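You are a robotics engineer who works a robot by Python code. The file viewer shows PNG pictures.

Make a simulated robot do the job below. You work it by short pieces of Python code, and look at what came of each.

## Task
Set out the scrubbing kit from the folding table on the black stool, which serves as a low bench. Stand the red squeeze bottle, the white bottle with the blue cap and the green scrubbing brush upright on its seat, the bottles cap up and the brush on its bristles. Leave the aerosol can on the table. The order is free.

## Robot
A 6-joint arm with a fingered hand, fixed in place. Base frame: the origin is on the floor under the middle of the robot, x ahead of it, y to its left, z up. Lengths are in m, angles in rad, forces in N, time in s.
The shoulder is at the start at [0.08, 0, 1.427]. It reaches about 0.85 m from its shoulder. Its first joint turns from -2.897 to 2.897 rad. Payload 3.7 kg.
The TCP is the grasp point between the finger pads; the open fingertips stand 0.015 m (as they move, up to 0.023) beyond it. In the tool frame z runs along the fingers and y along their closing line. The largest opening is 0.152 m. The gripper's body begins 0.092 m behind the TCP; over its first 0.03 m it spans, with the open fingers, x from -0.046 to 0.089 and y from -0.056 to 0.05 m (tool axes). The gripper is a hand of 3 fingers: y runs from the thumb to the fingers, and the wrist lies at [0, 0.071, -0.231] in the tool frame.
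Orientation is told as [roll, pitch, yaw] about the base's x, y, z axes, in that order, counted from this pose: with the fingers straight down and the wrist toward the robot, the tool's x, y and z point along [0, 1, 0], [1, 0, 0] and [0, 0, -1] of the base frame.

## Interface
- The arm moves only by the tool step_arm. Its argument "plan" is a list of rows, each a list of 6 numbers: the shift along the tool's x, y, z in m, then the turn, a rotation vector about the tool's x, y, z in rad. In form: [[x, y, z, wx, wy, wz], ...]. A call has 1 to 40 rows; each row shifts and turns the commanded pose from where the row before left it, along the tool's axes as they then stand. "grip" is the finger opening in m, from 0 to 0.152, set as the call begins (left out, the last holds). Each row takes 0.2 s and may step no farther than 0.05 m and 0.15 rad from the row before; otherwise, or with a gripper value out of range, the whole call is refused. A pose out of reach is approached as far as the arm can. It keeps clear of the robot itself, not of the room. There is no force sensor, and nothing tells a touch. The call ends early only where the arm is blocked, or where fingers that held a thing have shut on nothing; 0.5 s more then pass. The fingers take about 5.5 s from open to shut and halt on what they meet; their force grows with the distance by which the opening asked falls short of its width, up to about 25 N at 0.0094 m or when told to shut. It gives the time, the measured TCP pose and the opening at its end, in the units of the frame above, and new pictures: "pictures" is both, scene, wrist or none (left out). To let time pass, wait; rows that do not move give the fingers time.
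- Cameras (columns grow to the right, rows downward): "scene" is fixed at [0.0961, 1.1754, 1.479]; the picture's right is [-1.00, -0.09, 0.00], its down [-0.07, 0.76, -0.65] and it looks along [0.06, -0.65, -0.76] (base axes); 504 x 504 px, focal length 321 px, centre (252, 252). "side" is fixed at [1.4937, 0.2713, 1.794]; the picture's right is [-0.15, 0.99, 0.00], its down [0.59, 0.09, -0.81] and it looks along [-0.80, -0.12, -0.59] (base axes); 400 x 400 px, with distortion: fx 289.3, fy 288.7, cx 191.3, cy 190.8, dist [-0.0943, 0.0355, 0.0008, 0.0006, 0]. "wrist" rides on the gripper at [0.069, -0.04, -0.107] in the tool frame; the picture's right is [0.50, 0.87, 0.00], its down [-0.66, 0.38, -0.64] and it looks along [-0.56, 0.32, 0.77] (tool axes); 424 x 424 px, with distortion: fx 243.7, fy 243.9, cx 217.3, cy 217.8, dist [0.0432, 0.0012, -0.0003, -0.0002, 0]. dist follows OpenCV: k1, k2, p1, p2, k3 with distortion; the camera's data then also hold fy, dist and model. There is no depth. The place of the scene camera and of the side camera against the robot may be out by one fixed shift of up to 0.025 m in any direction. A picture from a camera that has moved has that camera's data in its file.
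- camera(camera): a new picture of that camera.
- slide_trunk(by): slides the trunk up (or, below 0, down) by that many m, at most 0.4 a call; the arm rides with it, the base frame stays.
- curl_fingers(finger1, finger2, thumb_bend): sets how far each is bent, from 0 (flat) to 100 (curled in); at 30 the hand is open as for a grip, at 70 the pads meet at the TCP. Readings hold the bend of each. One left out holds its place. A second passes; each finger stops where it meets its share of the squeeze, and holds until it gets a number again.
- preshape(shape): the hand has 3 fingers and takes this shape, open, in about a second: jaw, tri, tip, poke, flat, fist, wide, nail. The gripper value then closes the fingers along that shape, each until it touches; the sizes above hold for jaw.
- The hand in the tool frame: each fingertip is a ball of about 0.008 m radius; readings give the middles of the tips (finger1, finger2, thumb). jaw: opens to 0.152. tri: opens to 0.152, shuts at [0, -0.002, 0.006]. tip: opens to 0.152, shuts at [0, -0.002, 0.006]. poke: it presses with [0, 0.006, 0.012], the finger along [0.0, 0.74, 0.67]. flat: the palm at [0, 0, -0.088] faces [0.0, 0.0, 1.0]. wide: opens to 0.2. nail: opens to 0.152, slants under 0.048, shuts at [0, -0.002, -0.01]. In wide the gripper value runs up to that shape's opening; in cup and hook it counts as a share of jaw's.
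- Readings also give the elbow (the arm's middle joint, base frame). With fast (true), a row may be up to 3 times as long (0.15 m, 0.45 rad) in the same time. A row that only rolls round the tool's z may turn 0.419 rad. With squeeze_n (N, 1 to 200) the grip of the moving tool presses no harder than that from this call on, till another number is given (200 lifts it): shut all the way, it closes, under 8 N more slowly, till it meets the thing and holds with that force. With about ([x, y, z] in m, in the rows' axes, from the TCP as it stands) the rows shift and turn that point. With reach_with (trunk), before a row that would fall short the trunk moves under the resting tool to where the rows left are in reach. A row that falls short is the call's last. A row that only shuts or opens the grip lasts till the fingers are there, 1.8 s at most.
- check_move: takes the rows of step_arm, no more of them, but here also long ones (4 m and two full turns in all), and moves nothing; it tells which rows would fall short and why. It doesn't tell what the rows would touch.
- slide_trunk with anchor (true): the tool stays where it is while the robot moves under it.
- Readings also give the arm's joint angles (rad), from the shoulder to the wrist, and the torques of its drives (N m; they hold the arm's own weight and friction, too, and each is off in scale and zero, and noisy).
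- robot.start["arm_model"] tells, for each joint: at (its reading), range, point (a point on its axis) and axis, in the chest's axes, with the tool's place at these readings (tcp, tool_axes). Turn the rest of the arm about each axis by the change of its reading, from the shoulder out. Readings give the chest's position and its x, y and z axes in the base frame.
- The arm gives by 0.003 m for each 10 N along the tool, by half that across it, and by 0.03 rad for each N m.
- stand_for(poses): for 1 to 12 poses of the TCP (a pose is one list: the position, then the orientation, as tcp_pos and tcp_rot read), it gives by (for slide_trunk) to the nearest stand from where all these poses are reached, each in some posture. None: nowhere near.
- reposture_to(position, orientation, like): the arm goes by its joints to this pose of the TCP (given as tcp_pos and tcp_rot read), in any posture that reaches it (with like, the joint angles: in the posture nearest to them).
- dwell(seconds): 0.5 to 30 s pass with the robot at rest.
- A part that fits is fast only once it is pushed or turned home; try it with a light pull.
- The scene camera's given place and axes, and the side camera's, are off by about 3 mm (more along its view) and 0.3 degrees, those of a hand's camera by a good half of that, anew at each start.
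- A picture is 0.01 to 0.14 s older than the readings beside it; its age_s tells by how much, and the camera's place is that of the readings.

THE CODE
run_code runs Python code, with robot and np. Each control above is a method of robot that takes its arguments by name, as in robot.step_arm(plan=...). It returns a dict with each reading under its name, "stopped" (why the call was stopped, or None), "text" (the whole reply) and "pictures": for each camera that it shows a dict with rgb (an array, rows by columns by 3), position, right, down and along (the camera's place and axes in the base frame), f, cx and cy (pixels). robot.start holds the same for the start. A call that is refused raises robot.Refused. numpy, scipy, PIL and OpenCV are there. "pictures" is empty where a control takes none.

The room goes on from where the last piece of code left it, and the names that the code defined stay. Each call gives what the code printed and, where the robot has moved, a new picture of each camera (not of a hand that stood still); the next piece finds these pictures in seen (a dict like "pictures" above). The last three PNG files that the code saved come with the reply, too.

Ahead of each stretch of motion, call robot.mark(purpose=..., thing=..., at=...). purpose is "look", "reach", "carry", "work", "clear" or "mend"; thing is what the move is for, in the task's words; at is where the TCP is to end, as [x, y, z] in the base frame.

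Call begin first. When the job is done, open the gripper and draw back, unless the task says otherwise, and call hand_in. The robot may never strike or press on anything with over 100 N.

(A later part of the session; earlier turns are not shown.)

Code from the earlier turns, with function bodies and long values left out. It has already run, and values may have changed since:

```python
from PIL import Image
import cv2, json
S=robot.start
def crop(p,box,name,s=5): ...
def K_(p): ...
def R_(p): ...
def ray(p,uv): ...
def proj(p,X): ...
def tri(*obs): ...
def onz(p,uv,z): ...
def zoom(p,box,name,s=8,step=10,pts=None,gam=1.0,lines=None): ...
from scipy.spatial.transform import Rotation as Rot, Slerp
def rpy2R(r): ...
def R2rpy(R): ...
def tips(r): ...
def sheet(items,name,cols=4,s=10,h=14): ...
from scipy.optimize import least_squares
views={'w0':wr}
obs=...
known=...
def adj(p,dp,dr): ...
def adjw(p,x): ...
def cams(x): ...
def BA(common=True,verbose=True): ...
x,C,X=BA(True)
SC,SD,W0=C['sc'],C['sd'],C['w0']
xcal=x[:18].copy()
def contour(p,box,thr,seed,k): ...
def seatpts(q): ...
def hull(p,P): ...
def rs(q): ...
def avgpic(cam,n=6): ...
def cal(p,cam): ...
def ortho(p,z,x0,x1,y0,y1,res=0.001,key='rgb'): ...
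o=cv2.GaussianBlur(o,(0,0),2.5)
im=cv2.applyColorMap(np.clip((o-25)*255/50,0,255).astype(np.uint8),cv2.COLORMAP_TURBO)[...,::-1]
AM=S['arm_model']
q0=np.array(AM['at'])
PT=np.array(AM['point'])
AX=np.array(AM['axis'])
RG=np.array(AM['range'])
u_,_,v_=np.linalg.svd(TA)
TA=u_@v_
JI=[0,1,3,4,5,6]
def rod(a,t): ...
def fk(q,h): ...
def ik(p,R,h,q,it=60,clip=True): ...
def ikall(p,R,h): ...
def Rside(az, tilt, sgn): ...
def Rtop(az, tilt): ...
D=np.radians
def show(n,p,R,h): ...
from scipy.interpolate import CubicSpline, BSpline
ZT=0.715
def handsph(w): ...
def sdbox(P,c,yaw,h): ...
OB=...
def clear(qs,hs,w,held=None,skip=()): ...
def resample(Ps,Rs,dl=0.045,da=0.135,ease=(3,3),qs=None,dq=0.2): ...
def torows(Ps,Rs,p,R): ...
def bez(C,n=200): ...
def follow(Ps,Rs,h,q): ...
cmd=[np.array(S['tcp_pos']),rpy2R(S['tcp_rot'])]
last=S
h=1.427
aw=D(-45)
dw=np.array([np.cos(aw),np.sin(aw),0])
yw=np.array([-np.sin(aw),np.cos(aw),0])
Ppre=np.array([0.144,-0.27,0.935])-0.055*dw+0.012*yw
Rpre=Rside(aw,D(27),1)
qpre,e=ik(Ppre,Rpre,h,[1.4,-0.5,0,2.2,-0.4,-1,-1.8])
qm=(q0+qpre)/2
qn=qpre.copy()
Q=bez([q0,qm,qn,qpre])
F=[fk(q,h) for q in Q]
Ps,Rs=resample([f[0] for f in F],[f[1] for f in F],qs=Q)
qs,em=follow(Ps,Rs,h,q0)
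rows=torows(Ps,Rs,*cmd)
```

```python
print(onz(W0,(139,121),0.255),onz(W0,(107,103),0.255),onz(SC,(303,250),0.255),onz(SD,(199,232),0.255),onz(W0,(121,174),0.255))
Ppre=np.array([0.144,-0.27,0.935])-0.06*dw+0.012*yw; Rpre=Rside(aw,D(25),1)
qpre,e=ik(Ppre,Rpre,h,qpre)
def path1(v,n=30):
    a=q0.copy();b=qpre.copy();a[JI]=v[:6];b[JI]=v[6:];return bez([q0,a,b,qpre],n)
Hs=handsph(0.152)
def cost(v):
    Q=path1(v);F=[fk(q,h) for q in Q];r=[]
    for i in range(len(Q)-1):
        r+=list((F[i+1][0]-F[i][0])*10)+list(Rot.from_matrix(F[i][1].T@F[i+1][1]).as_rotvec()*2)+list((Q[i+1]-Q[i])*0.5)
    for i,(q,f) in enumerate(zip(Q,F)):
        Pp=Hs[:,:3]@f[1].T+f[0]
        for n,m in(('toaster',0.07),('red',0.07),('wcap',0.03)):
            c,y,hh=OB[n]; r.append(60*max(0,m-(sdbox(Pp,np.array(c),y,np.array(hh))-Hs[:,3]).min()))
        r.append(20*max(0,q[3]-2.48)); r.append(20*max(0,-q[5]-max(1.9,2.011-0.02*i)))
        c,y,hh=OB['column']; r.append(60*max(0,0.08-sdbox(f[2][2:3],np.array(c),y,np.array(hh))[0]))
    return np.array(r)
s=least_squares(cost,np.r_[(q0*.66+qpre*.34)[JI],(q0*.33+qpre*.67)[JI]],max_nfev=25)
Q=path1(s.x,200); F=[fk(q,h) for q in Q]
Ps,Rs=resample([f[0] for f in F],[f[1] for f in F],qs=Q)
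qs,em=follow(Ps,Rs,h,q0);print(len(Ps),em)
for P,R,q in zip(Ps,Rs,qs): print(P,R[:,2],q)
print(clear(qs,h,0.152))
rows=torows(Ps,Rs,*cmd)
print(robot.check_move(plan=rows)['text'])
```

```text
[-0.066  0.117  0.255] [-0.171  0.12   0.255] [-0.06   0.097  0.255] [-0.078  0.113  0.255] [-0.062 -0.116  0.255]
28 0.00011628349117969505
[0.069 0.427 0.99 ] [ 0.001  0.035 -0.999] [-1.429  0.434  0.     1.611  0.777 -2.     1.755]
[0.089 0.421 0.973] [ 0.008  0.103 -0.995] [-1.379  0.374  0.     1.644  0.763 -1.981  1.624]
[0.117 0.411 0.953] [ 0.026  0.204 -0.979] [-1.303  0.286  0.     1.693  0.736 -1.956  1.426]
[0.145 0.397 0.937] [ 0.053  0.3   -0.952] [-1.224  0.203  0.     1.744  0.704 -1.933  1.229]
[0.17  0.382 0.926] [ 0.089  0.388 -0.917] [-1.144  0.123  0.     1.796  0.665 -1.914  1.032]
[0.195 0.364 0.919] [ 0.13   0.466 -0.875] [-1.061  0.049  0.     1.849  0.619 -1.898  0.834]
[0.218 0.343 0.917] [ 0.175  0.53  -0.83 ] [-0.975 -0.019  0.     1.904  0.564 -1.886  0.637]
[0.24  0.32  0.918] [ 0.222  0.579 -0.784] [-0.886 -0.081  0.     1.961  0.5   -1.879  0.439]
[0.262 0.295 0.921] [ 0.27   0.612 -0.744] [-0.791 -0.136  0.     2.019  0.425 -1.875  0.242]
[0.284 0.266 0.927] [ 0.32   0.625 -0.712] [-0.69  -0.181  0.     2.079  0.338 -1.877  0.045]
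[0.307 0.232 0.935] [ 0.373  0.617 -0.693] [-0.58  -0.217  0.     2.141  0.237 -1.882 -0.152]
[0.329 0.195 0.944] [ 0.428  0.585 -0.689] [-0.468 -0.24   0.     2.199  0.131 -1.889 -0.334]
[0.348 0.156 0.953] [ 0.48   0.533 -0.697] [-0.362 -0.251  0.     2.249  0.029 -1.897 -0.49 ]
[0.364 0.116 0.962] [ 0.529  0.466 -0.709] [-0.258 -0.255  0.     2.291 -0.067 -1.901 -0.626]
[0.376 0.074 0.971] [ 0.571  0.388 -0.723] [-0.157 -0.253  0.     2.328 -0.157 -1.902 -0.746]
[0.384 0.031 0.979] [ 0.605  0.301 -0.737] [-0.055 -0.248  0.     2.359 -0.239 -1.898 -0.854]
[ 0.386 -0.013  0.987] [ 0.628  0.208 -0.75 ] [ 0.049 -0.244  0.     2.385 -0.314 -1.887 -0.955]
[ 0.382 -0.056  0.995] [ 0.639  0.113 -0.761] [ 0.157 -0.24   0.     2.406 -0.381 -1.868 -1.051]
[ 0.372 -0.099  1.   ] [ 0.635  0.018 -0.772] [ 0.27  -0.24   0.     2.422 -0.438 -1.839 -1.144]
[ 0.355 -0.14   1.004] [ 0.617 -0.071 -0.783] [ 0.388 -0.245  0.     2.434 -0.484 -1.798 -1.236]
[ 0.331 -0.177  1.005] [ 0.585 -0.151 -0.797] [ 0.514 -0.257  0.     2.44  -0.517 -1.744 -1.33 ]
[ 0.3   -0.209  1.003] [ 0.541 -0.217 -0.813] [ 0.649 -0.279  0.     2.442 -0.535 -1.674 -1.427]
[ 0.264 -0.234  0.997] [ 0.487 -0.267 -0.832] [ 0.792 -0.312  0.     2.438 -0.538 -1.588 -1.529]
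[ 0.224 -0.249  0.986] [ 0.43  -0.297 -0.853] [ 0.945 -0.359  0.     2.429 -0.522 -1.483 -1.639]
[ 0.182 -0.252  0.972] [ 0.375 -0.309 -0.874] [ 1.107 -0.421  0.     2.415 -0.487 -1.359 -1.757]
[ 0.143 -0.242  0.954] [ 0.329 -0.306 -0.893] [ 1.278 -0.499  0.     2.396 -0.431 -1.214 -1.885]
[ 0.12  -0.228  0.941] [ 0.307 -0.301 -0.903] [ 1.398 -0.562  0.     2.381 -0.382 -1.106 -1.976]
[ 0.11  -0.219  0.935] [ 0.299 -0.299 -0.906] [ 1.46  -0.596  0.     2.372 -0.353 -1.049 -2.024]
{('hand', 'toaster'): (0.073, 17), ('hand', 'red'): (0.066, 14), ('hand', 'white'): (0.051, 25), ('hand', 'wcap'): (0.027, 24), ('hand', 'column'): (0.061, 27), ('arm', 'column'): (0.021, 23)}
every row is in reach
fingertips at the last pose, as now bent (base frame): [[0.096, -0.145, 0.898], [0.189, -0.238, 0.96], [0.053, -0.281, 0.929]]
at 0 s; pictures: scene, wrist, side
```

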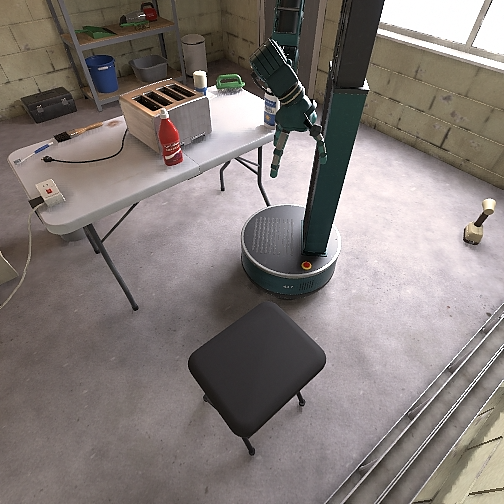

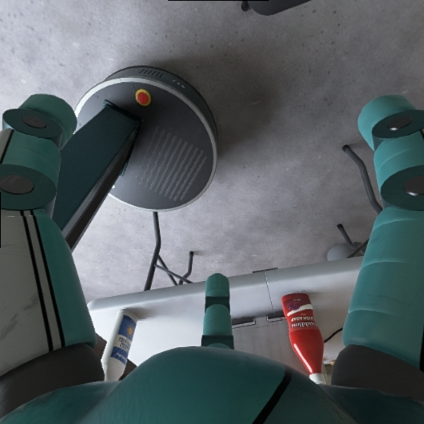

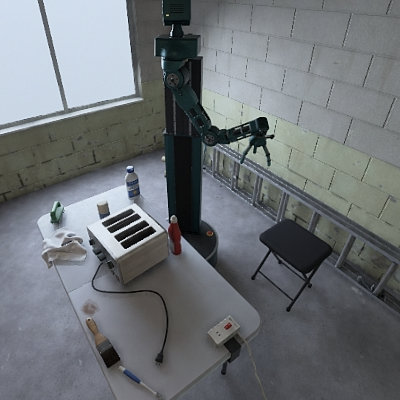

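```python
OB['column']=([-0.14,0,0.9],0,[0.08,0.12,0.7])
def cost2(v):
    Q=path1(v); z=np.array([fk(q,h)[0][2] for q in Q]); return np.r_[cost(v),15*(z[:22]-1.0)]
s=least_squares(cost2,s.x,max_nfev=25)
Q=path1(s.x,200); F=[fk(q,h) for q in Q]
Ps,Rs=resample([f[0] for f in F],[f[1] for f in F],qs=Q)
qs,em=follow(Ps,Rs,h,q0);print(len(Ps),em)
for P,R,q in list(zip(Ps,Rs,qs))[::2]: print(P,R[:,2],q)
print(clear(qs,h,0.152))
rows=torows(Ps,Rs,*cmd)
Pg=np.array([0.144,-0.27,0.828])+0.01*yw-0.004*dw; Rg=Rside(aw,D(48),1)
def line(p0,R0_,p1,R1,n=50):
    t=np.linspace(0,1,n); return [p0+(p1-p0)*u for u in t],list(Slerp([0,1],Rot.from_matrix([R0_,R1]))(t).as_matrix())
P2,R2=resample(*line(Ppre,Rpre,Pg,Rg),dl=0.025,ease=(2,3))
q2,em=follow(P2,R2,h,qs[-1]);print(q2,em,clear(q2,h,0.152))
print(robot.check_move(plan=rows+torows(P2,R2,Ps[-1],Rs[-1]))['text'])
```

```text
30 0.00015492536429502601
[0.068 0.426 0.995] [-0.02   0.04  -0.999] [-1.419  0.43   0.     1.631  0.805 -2.001  1.776]
[0.112 0.404 0.981] [-0.072  0.249 -0.966] [-1.242  0.257  0.     1.808  0.886 -1.959  1.54 ]
[0.164 0.371 0.983] [-0.008  0.483 -0.876] [-1.029  0.067  0.     2.007  0.913 -1.92   1.235]
[0.218 0.33  0.993] [ 0.167  0.622 -0.765] [-0.829 -0.087  0.     2.173  0.846 -1.899  0.922]
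[0.271 0.283 1.002] [ 0.371  0.639 -0.674] [-0.657 -0.19   0.     2.29   0.693 -1.894  0.627]
[0.318 0.228 1.005] [ 0.544  0.567 -0.619] [-0.51  -0.249  0.     2.362  0.485 -1.897  0.359]
[0.358 0.164 1.004] [ 0.669  0.44  -0.599] [-0.381 -0.277  0.     2.398  0.25  -1.902  0.113]
[0.386 0.093 1.002] [ 0.746  0.278 -0.605] [-0.257 -0.284  0.     2.409  0.003 -1.902 -0.119]
[0.399 0.014 1.   ] [ 0.772  0.091 -0.628] [-0.128 -0.28   0.     2.402 -0.243 -1.891 -0.347]
[ 0.393 -0.068  0.999] [ 0.74  -0.106 -0.664] [ 0.019 -0.272  0.     2.382 -0.475 -1.861 -0.582]
[ 0.363 -0.149  0.997] [ 0.639 -0.286 -0.714] [ 0.201 -0.27   0.     2.354 -0.673 -1.801 -0.836]
[ 0.308 -0.216  0.989] [ 0.483 -0.402 -0.778] [ 0.426 -0.287  0.     2.328 -0.796 -1.7   -1.106]
[ 0.232 -0.255  0.971] [ 0.317 -0.415 -0.853] [ 0.706 -0.339  0.     2.315 -0.804 -1.545 -1.394]
[ 0.152 -0.253  0.945] [ 0.23  -0.334 -0.914] [ 1.069 -0.445  0.     2.329 -0.652 -1.316 -1.717]
[ 0.114 -0.225  0.934] [ 0.28  -0.294 -0.914] [ 1.395 -0.569  0.     2.363 -0.411 -1.094 -1.975]
{('hand', 'toaster'): (0.073, 18), ('hand', 'red'): (0.084, 17), ('hand', 'white'): (0.038, 26), ('hand', 'wcap'): (0.026, 25), ('hand', 'column'): (0.061, 29), ('arm', 'column'): (0.021, 25)}
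[[ 1.477 -0.604  0.     2.325 -0.338 -0.965 -2.004]
 [ 1.51  -0.611  0.     2.222 -0.309 -0.8   -1.972]
 [ 1.541 -0.606  0.     2.111 -0.279 -0.637 -1.946]
 [ 1.567 -0.59   0.     1.988 -0.247 -0.476 -1.928]
 [ 1.589 -0.562  0.     1.854 -0.21  -0.315 -1.918]
 [ 1.6   -0.537  0.     1.757 -0.179 -0.207 -1.919]
 [ 1.604 -0.523  0.     1.705 -0.157 -0.152 -1.927]] 8.511020661459779e-06 {('hand', 'table'): (0.041, 6), ('hand', 'white'): (0.014, 6), ('hand', 'wcap'): (0.007, 6), ('hand', 'column'): (0.064, 0), ('arm', 'column'): (0.07, 0)}
every row is in reach
fingertips at the last pose, as now bent (base frame): [[0.147, -0.199, 0.769], [0.216, -0.268, 0.878], [0.093, -0.323, 0.824]]
at 0 s; pictures: scene, wrist, side
```

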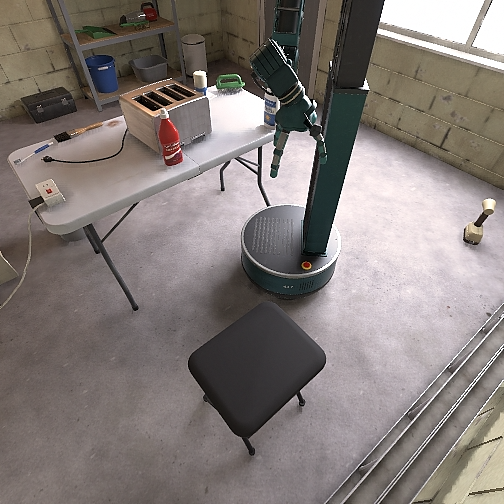

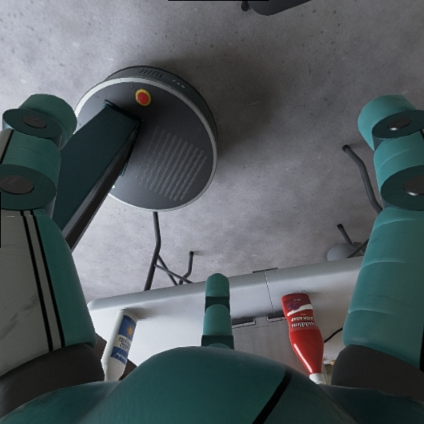

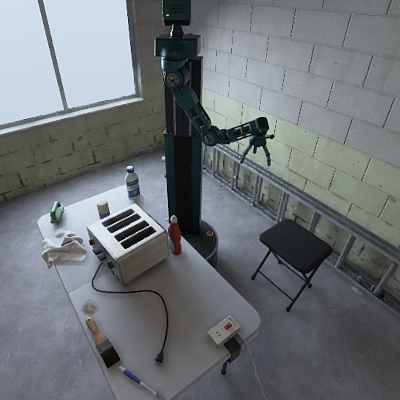

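```python
def run(Ps,Rs,**k):
    global last
    r=robot.step_arm(plan=torows(Ps,Rs,*cmd),**k); last=r
    if r['stopped'] is None: cmd[0],cmd[1]=np.array(Ps[-1]),np.array(Rs[-1])
    else: cmd[0],cmd[1]=np.array(r['tcp_pos']),rpy2R(r['tcp_rot'])
    print(r['text']); print('err',(np.array(r['tcp_pos'])-Ps[-1])*1000,np.degrees(Rot.from_matrix(rpy2R(r['tcp_rot'])@Rs[-1].T).as_rotvec()))
    return r
robot.mark(purpose='reach',thing='white bottle with the blue cap',at=Pg.tolist())
r=run(Ps,Rs)
```

```text
t: 6.4
tcp_pos: [0.1095, -0.2185, 0.9338]
tcp_rot: [-0.435, -0.001, 0.789]
grip_width: 0.1518
shape: jaw
bend: [30.0, 30.0, 30.0]
fingertips: [[0.0729, 0.0414, 0.0064], [-0.0725, 0.0426, 0.0061], [-0.0004, -0.0844, 0.0067]]
joint angles: [1.466, -0.592, 0.0, 2.368, -0.344, -1.047, -2.037]
joint torques: [-0.7, -1.6, 0.6, 5.39, -0.25, 0.74, 0.22]
elbow: [0.0649, 0.159, 1.1232]
joints allow a turn about the tool's z of: [1.222, -0.349]
trunk travel left (down, up): [-0.787, 0.053]
chest position: [0.001, 0.0, 1.4281]
chest axes: [[1.0, 0.0, -0.0001], [0.0, 1.0, -0.0002], [0.0001, 0.0002, 1.0]]
err [-0.559  0.588 -1.2  ] [0.094 0.014 0.206]
at 6 s; pictures: scene, wrist, side
```

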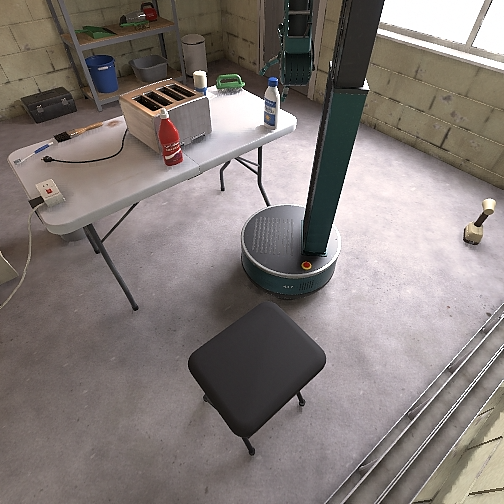

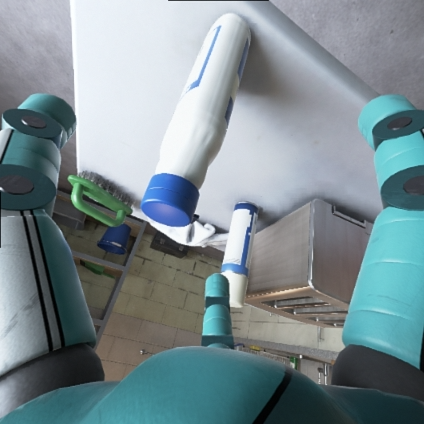

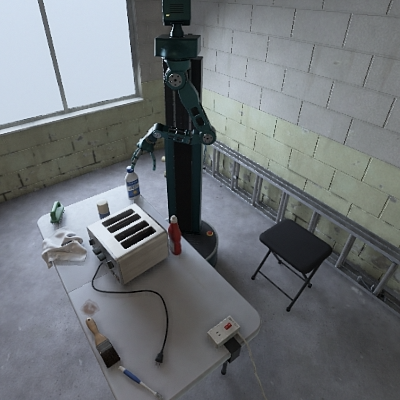

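```python
P1={k:dict(v) for k,v in seen.items()}; r1=last
zoom(P1['wrist'],(125,0,275,240),'a.png',5,step=10,gam=1.6)
zoom(P1['wrist'],(55,160,145,235),'b.png',12,step=5)
a=zoom(cal(P1['scene'],'scene'),(250,55,305,140),None,10,step=5,pts=tips(r1));b=zoom(cal(P1['side'],'side'),(110,135,165,220),None,10,step=5,pts=tips(r1),gam=.7)
o=Image.new('RGB',(1100,850));o.paste(a,(0,0));o.paste(b,(550,0));o.save('c.png')
```

```text
at 6 s; pictures: a.png, b.png, c.png
```

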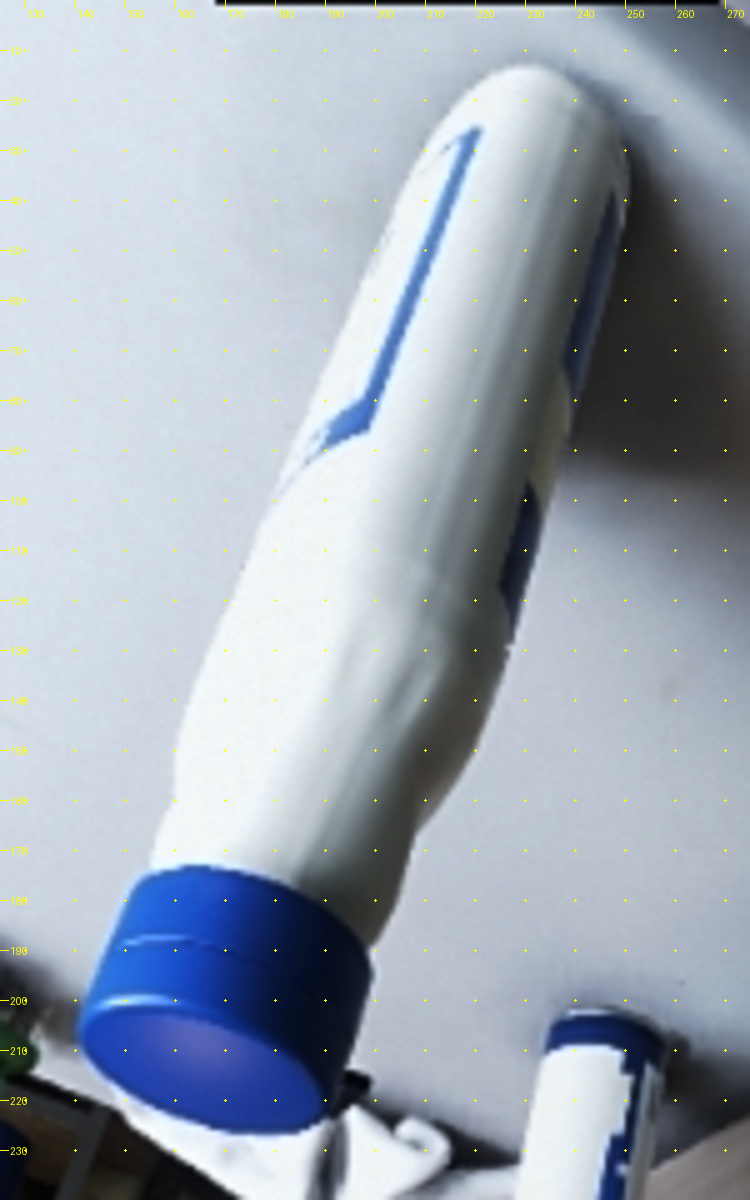

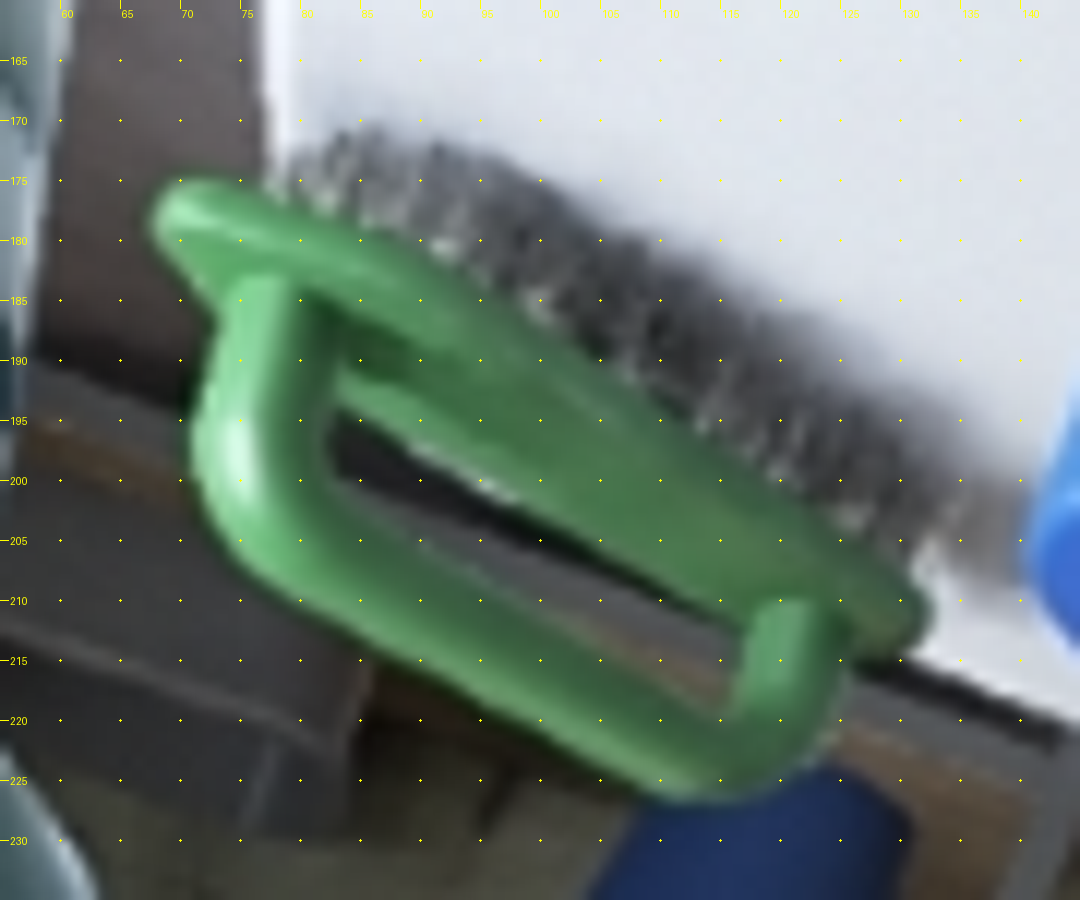

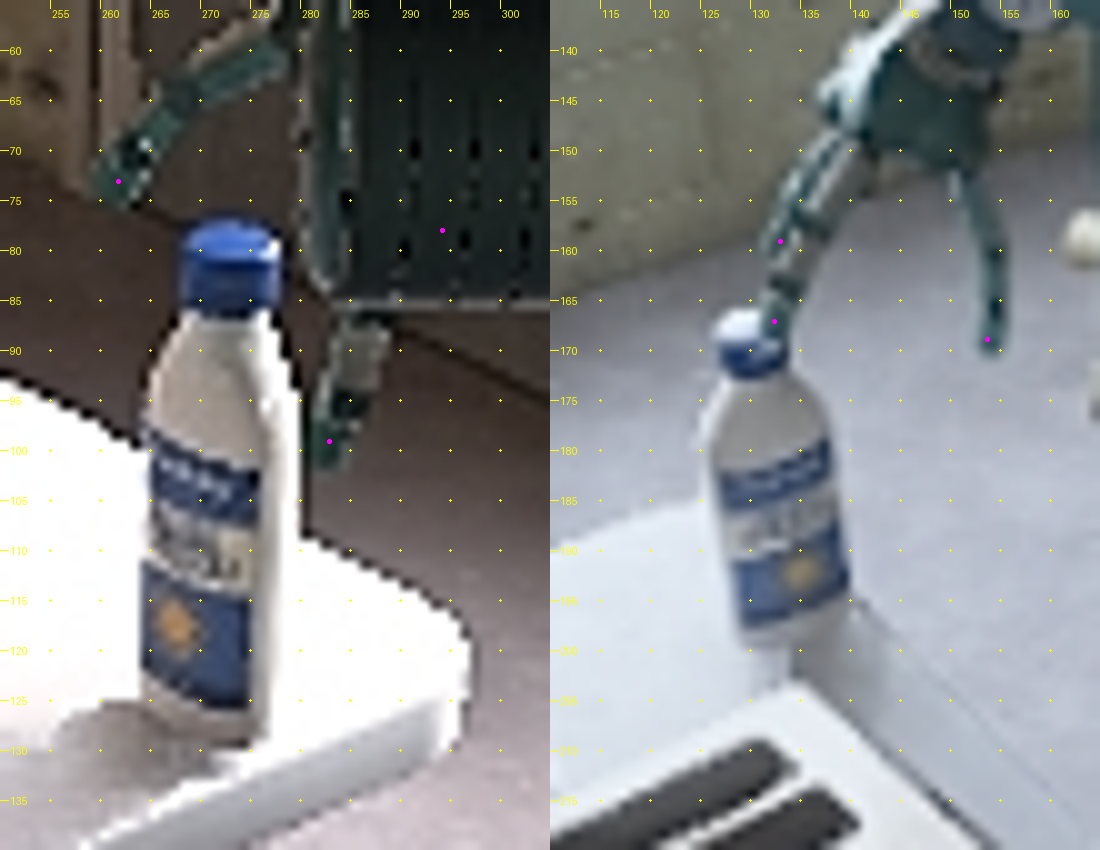

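```python
W1=cal(P1['wrist'],'wrist')
zoom(W1,(210,185,375,335),'a.png',7,step=5,pts=np.array([X[n] for n in('sl1','sl2','sl3','sl4','can')]+[[0.4108,-0.162,0.891],[0.6069,-0.3318,0.889],[0.4686,-0.3046,0.715]]))
```

```text
at 6 s; pictures: a.png
```

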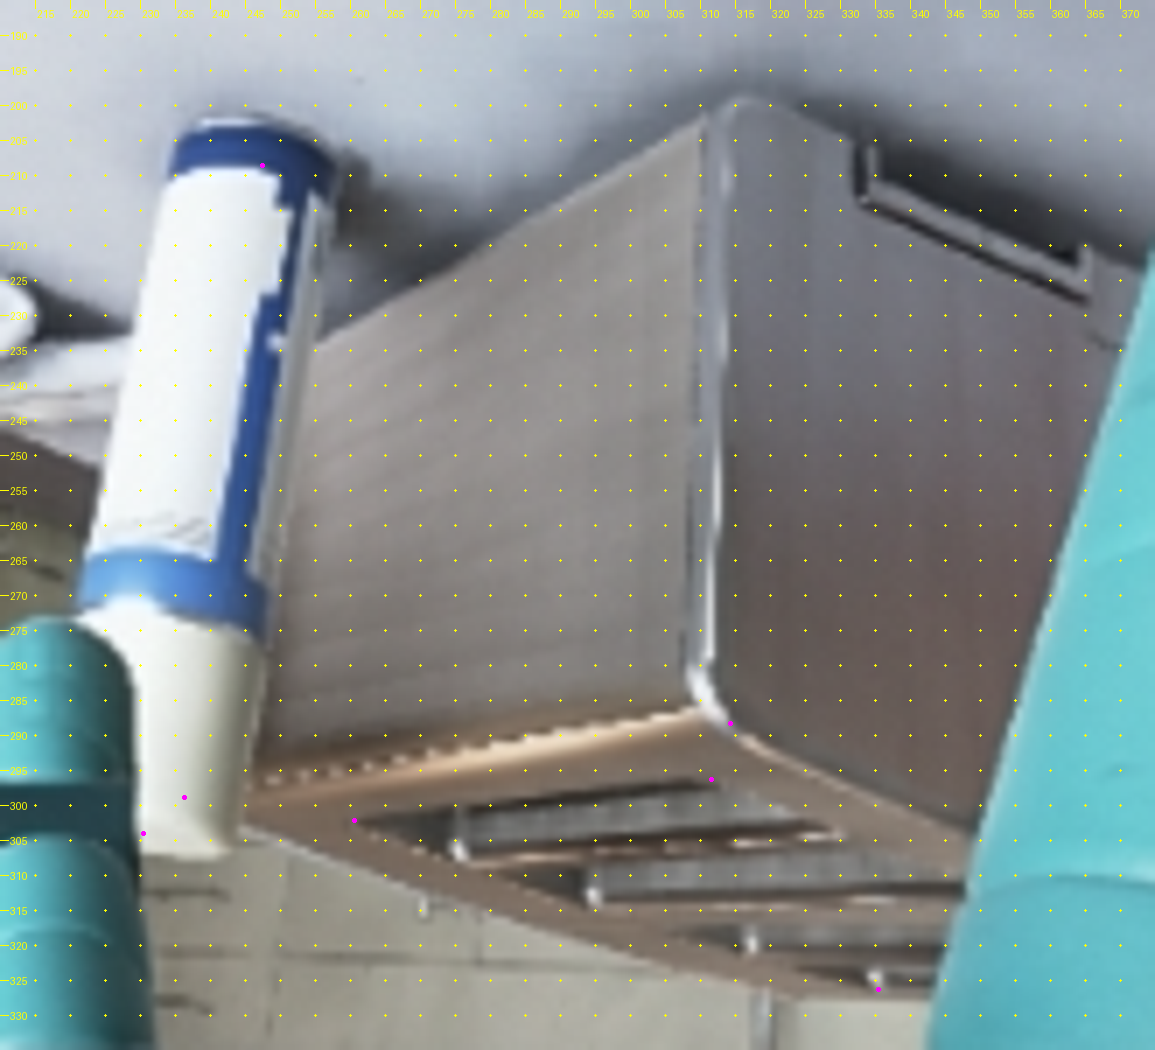

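```python
views['w1']=P1['wrist']
obs['sl3']['w1']=(311.3,296.2); obs['sl4']['w1']=(259.3,302)
obs['wcap']=dict(sc=(272.9,79.2),sd=(130,167.6),w1=(166.3,213.8))
obs['tray']=dict(sc=(205,132.7),w1=(333.3,212.3))
T1=tips(r1); known+=[(T1[0],dict(sc=(282.6,99.6),sd=(154.1,169.1))),(T1[1],dict(sc=(261.6,73.6)))]
x,C,X=BA(True,False); xcal=x[:18].copy(); SC,SD,W0,W1=C['sc'],C['sd'],C['w0'],C['w1']
for n in('wcap','sun','rtop','sl3','seam'): print(n,X[n].round(4).tolist(),{c:(proj(C[c],X[n])[0]-uv).round(1).tolist() for c,uv in obs[n].items()})
def ring(cx,cy,z,a,b,yaw=0,e=2,n=48):
    t=np.linspace(0,2*np.pi,n+1);c,s=np.cos(t),np.sin(t)
    return np.c_[a*np.sign(c)*abs(c)**(2/e),b*np.sign(s)*abs(s)**(2/e),0*t]@Rot.from_euler('z',yaw).as_matrix().T+[cx,cy,z]
def sil(p,P,c):
    H=hull(p,P).equations; return list((np.array(c,float)@H[:,:2].T+H[:,2]).max(1))
def wm(v):
    cx,cy,yaw,a,b,z0,rc,z1,z2=v
    return [ring(cx,cy,z0,a-.003,b-.003,yaw,2.4),ring(cx,cy,z0+.004,a,b,yaw,2.4),ring(cx,cy,0.85,a,b,yaw,2.4)],[ring(cx,cy,z1,rc,rc),ring(cx,cy,z2-.001,rc,rc),ring(cx,cy,z2,rc-.001,rc-.001)]
def rw(v):
    B,Cp=wm(v);B=np.vstack(B);Cp=np.vstack(Cp)
    return np.array(sil(W1,B,[(230,13),(220,16.5),(212,26),(200,51),(190,75),(180,101),(240,16.5),(248,26),(250.8,37),(245,61),(237,91),(230,119)])+sil(SC,B,[(264,120),(264.2,105),(280,104),(274,129.7),(266,126.5)])+sil(SD,B,[(140.2,194),(138.5,180),(125.3,182),(128,196),(133,199.7)])+sil(W0,B,[(123,309),(118.5,311),(106.5,342),(137.7,321),(128,357),(131,312)])
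      +sil(W1,Cp,[(165,173),(152,177),(141,205),(150,219),(178,226.8),(191,222),(199.3,195),(185,177.7)])+sil(SC,Cp,[(268,83),(278,83),(273,77),(273,86.8)])+sil(SD,Cp,[(126.2,169),(134,169),(130,165.8),(130.5,173)])
      +[2*a for a in (proj(SC,np.array([v[0],v[1],X['sun'][2]])+v[4]*np.array([-np.sin(v[2]),np.cos(v[2]),0]))[0]-obs['sun']['sc'])])
s=least_squares(rw,[0.144,-0.27,aw,0.04,0.022,0.715,0.02,0.9,0.926],x_scale=0.01,loss='soft_l1',f_scale=.5);vw=s.x;print(vw.round(4).tolist(),np.degrees(vw[2]),s.fun.round(1))
B,Cp=wm(vw); zoom(W1,(125,0,275,240),'a.png',4,step=10,gam=1.6,lines=B+Cp)
print('brush',tri((SC,(219.8,77)),(SD,(52.8,212.5)),(W1,(116.5,222))),tri((SC,(237.8,75.8)),(SD,(56.5,203)),(W1,(77.5,201.5))))
print('posts',tri((SC,(218.5,84.3)),(W1,(121.5,211.5))),tri((SC,(240,83)),(W1,(78.5,185.3))))
```

```text
cost 7.288798069671542 [-0.008  0.012  0.004 -0.003  0.005 -0.    -0.01   0.011  0.004 -0.001 -0.004 -0.001 -0.     0.001 -0.     0.001  0.    -0.   ]
wcap [0.1417, -0.2711, 0.9246] {'sc': [0.1, 0.1], 'sd': [0.1, 0.1], 'w1': [-0.0, 0.0]}
sun [0.1586, -0.254, 0.7643] {'sc': [-0.1, -0.3], 'sd': [0.1, 0.1], 'w0': [-0.0, -0.1]}
rtop [0.5275, 0.0614, 0.936] {'sc': [-0.1, 0.1], 'sd': [-0.1, -0.1]}
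sl3 [0.4553, -0.1657, 0.8935] {'sc': [-0.0, 0.1], 'sd': [0.1, -0.1], 'w1': [-0.0, 0.0]}
seam [0.4158, 0.08, 0.7107] {'sc': [0.1, 0.7], 'w0': [0.0, 0.3]}
[0.1429, -0.2714, -0.7712, 0.0398, 0.0232, 0.7139, 0.0193, 0.9009, 0.9255] -44.189297708237376 [-0.2  0.4 -0.2 -0.2 -0.2 -0.9 -0.2 -0.3  0.5 -0.   0.1  0.7 -0.1  0.   0.8  0.2  0.   0.1  0.2 -0.  -0.5  0.3  0.4  0.   0.7  0.6  0.6  0.  -0.2  0.8  0.
  0.5 -0.6 -0.7 -0.3  0.2  0.   1.   0.3 -0.1  0.5  0.4  0.2 -0.1 -0.3 -0.7]
brush (array([ 0.441, -0.629,  0.788]), [0.0022, 0.0042, 0.0062]) (array([ 0.349, -0.662,  0.784]), [0.003, 0.0018, 0.0012])
posts (array([ 0.453, -0.637,  0.747]), [0.0019, 0.0019]) (array([ 0.338, -0.669,  0.747]), [0.0001, 0.0001])
at 6 s; pictures: a.png
```

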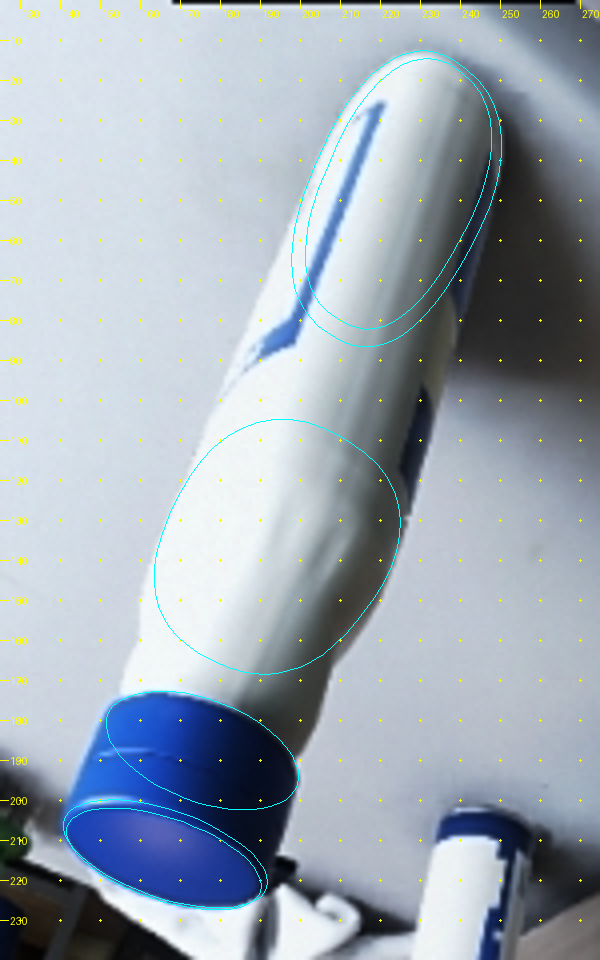

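```python
aw=D(-44.5);dw=np.array([np.cos(aw),np.sin(aw),0]);yw=np.array([-np.sin(aw),np.cos(aw),0])
cw=np.array([vw[0],vw[1],0]); ZT=0.714
OB['white']=([vw[0],vw[1],0.79],aw,[0.04,0.0232,0.078]);OB['wcap']=([vw[0],vw[1],0.895],aw,[0.02,0.02,0.031])
Pg=cw+[0,0,0.826]+0.0095*yw-0.0045*dw; Rg=Rside(aw,D(48),1)
Pm=cmd[0]*0.4+Pg*0.6+0.008*yw
Pl=list(bez([cmd[0],Pm,Pg],50)); Rl=line(cmd[0],cmd[1],Pg,Rg)[1]
P2,R2=resample(Pl,Rl,dl=0.025,ease=(2,3))
q2,em=follow(P2,R2,h,np.array(last['joint angles']));cl=clear(q2,h,0.135);print(em,cl)
if min(v[0] for v in cl.values())>0.004:
    robot.mark(purpose='reach',thing='white bottle with the blue cap',at=Pg.tolist())
    r=run(P2,R2,grip=0.135)
```

```text
0.0001277555081680666 {('hand', 'table'): (0.044, 6), ('hand', 'white'): (0.013, 5), ('hand', 'wcap'): (0.007, 6), ('hand', 'column'): (0.064, 0), ('arm', 'column'): (0.069, 0)}
t: 8.3
tcp_pos: [0.1476, -0.2625, 0.8262]
tcp_rot: [-0.84, 0.003, 0.794]
grip_width: 0.1331
shape: jaw
bend: [35.0, 35.0, 35.0]
fingertips: [[0.0649, 0.0388, 0.0061], [-0.0652, 0.037, 0.0062], [-0.0002, -0.0768, 0.0058]]
joint angles: [1.634, -0.513, 0.0, 1.691, 0.068, -0.141, -2.168]
joint torques: [0.56, -0.63, 0.45, 4.96, 0.18, 0.97, 0.25]
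elbow: [0.089, 0.1332, 1.1113]
joints allow a turn about the tool's z of: [0.0, 0.0]
trunk travel left (down, up): [-0.787, 0.053]
chest position: [0.0008, -0.0003, 1.4281]
chest axes: [[1.0, 0.0, 0.0001], [0.0, 1.0, 0.0], [-0.0001, 0.0, 1.0]]
err [ 1.283 -0.988  0.2  ] [-0.213  0.029 -0.007]
at 8 s; pictures: scene, wrist, side
```

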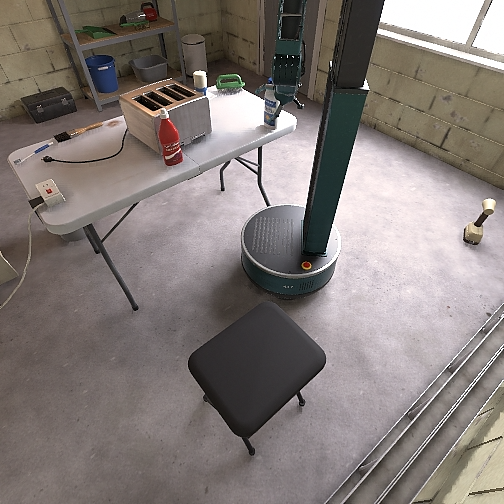

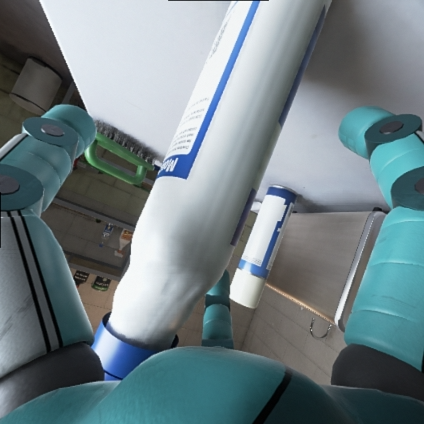

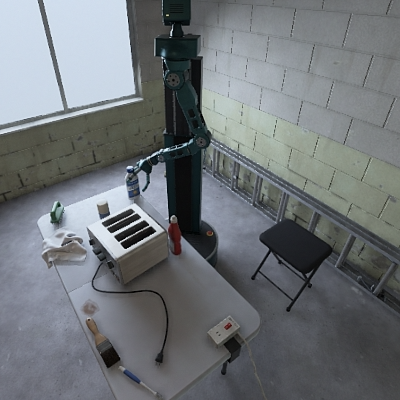

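```python
P2_={k:dict(v) for k,v in seen.items()}; r2=last
W2=cal(P2_['wrist'],'wrist');B,Cp=wm(vw)
zoom(W2,(0,0,424,424),'a.png',3,step=20,lines=B+Cp,pts=tips(r2))
```

```text
at 8 s; pictures: a.png
```

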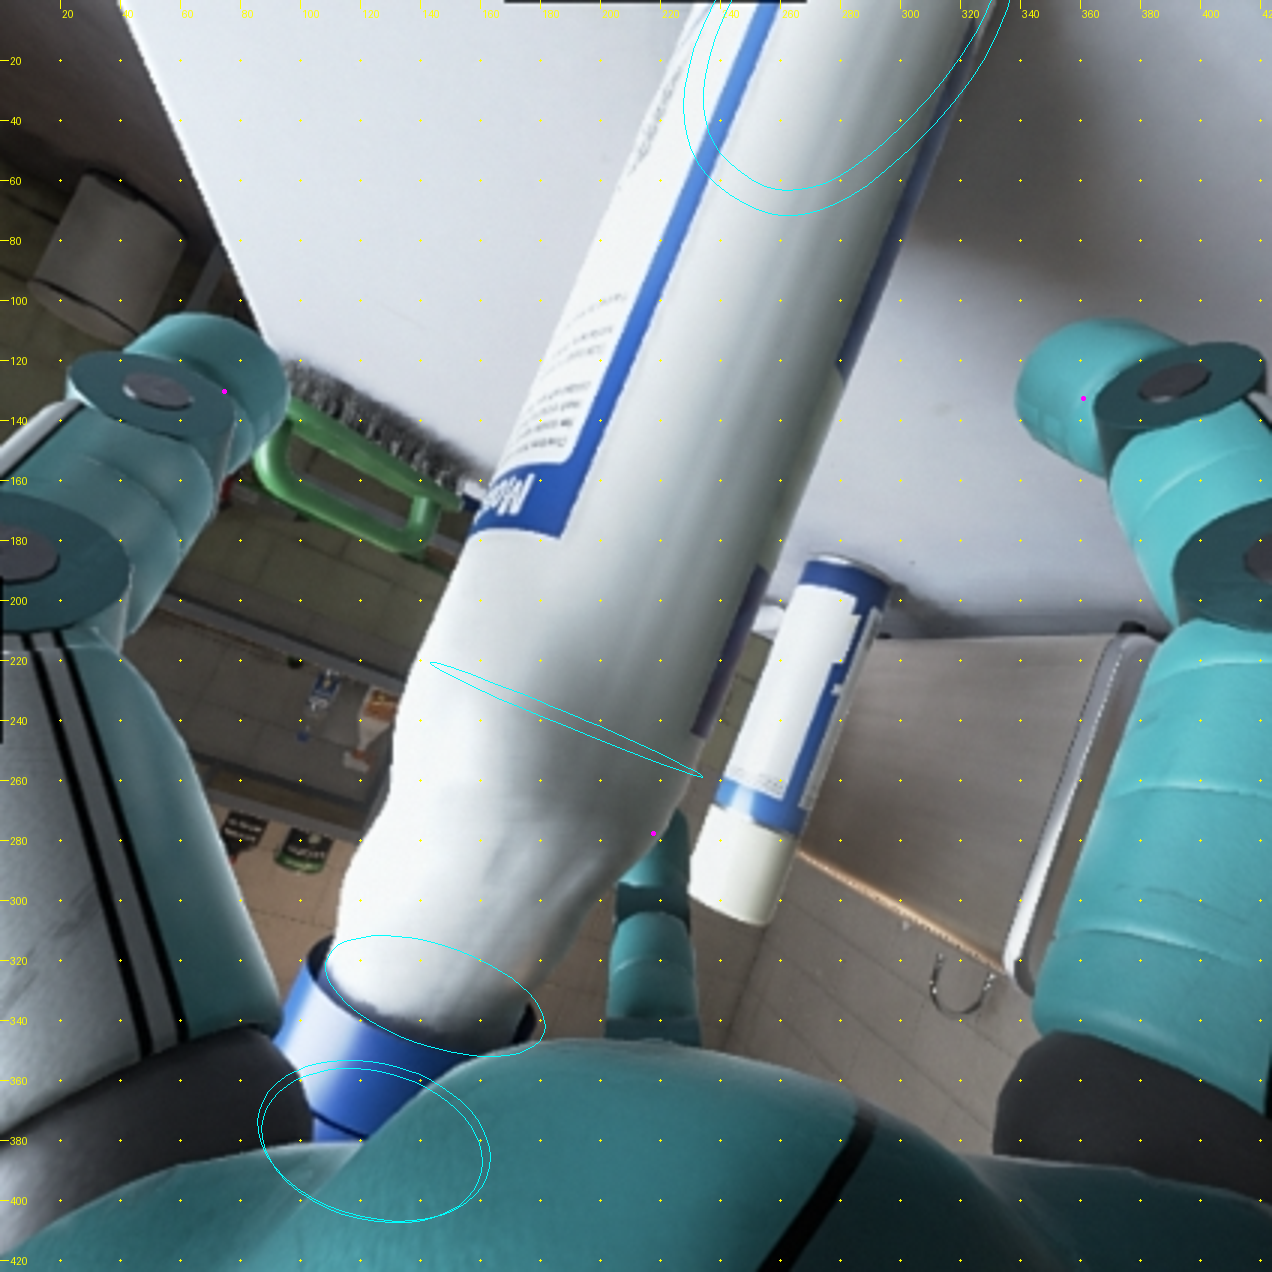

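```python
def grip(w,n=1,**k):
    global last
    r=robot.step_arm(plan=[[0]*6]*n,grip=w,**k); last=r; print(r['text']); return r
r=grip(0.0,5,squeeze_n=20)
```

```text
t: 13.2
tcp_pos: [0.1476, -0.2621, 0.8264]
tcp_rot: [-0.837, 0.002, 0.795]
grip_width: 0.0564
shape: jaw
bend: [61.0, 61.0, 52.0]
fingertips: [[0.0236, 0.0139, 0.004], [-0.0227, 0.0129, 0.0037], [-0.0001, -0.0424, 0.0058]]
joint angles: [1.634, -0.515, 0.0, 1.695, 0.065, -0.147, -2.168]
joint torques: [0.42, -0.89, 0.61, 4.6, 0.01, 0.91, 0.12]
elbow: [0.089, 0.1332, 1.1113]
joints allow a turn about the tool's z of: [0.0, 0.0]
trunk travel left (down, up): [-0.787, 0.053]
chest position: [0.001, -0.0001, 1.4281]
chest axes: [[1.0, 0.0, -0.0001], [0.0, 1.0, -0.0002], [0.0001, 0.0002, 1.0]]
at 13 s; pictures: scene, wrist, side
```

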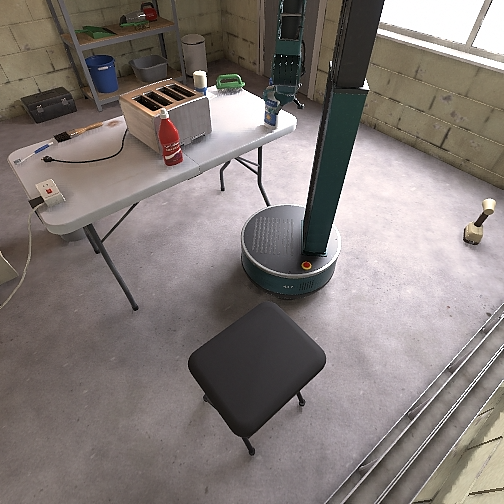

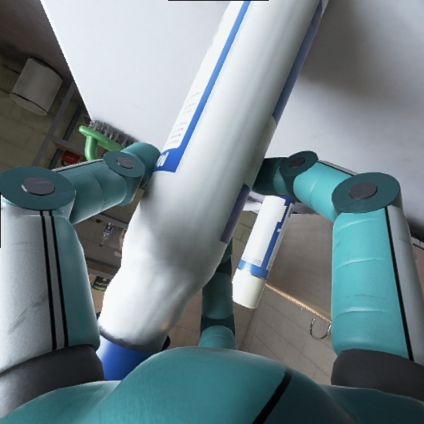

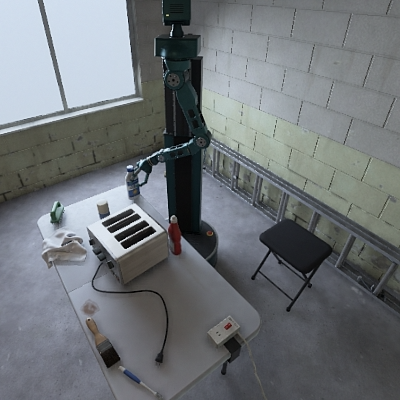

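```python
P3={k:dict(v) for k,v in seen.items()}; r3=last
W3=cal(P3['wrist'],'wrist')
zoom(W3,(70,0,350,400),'a.png',4,step=10,lines=B+Cp,pts=tips(r3),gam=1.5)
zoom(W2,(70,0,350,400),'b.png',4,step=10,lines=B+Cp,gam=1.5)
def side2(ims,name):
    o=Image.new('RGB',(sum(i.width+4 for i in ims),max(i.height for i in ims)));x_=0
    for i in ims:o.paste(i,(x_,0));x_+=i.width+4
    o.save(name)
side2([zoom(cal(p['scene'],'scene'),(258,72,288,135),None,11,step=5) for p in(P2_,P3)]+[zoom(cal(p['side'],'side'),(118,150,148,213),None,11,step=5,gam=.7) for p in(P2_,P3)],'c.png')
```

```text
at 13 s; pictures: a.png, b.png, c.png
```

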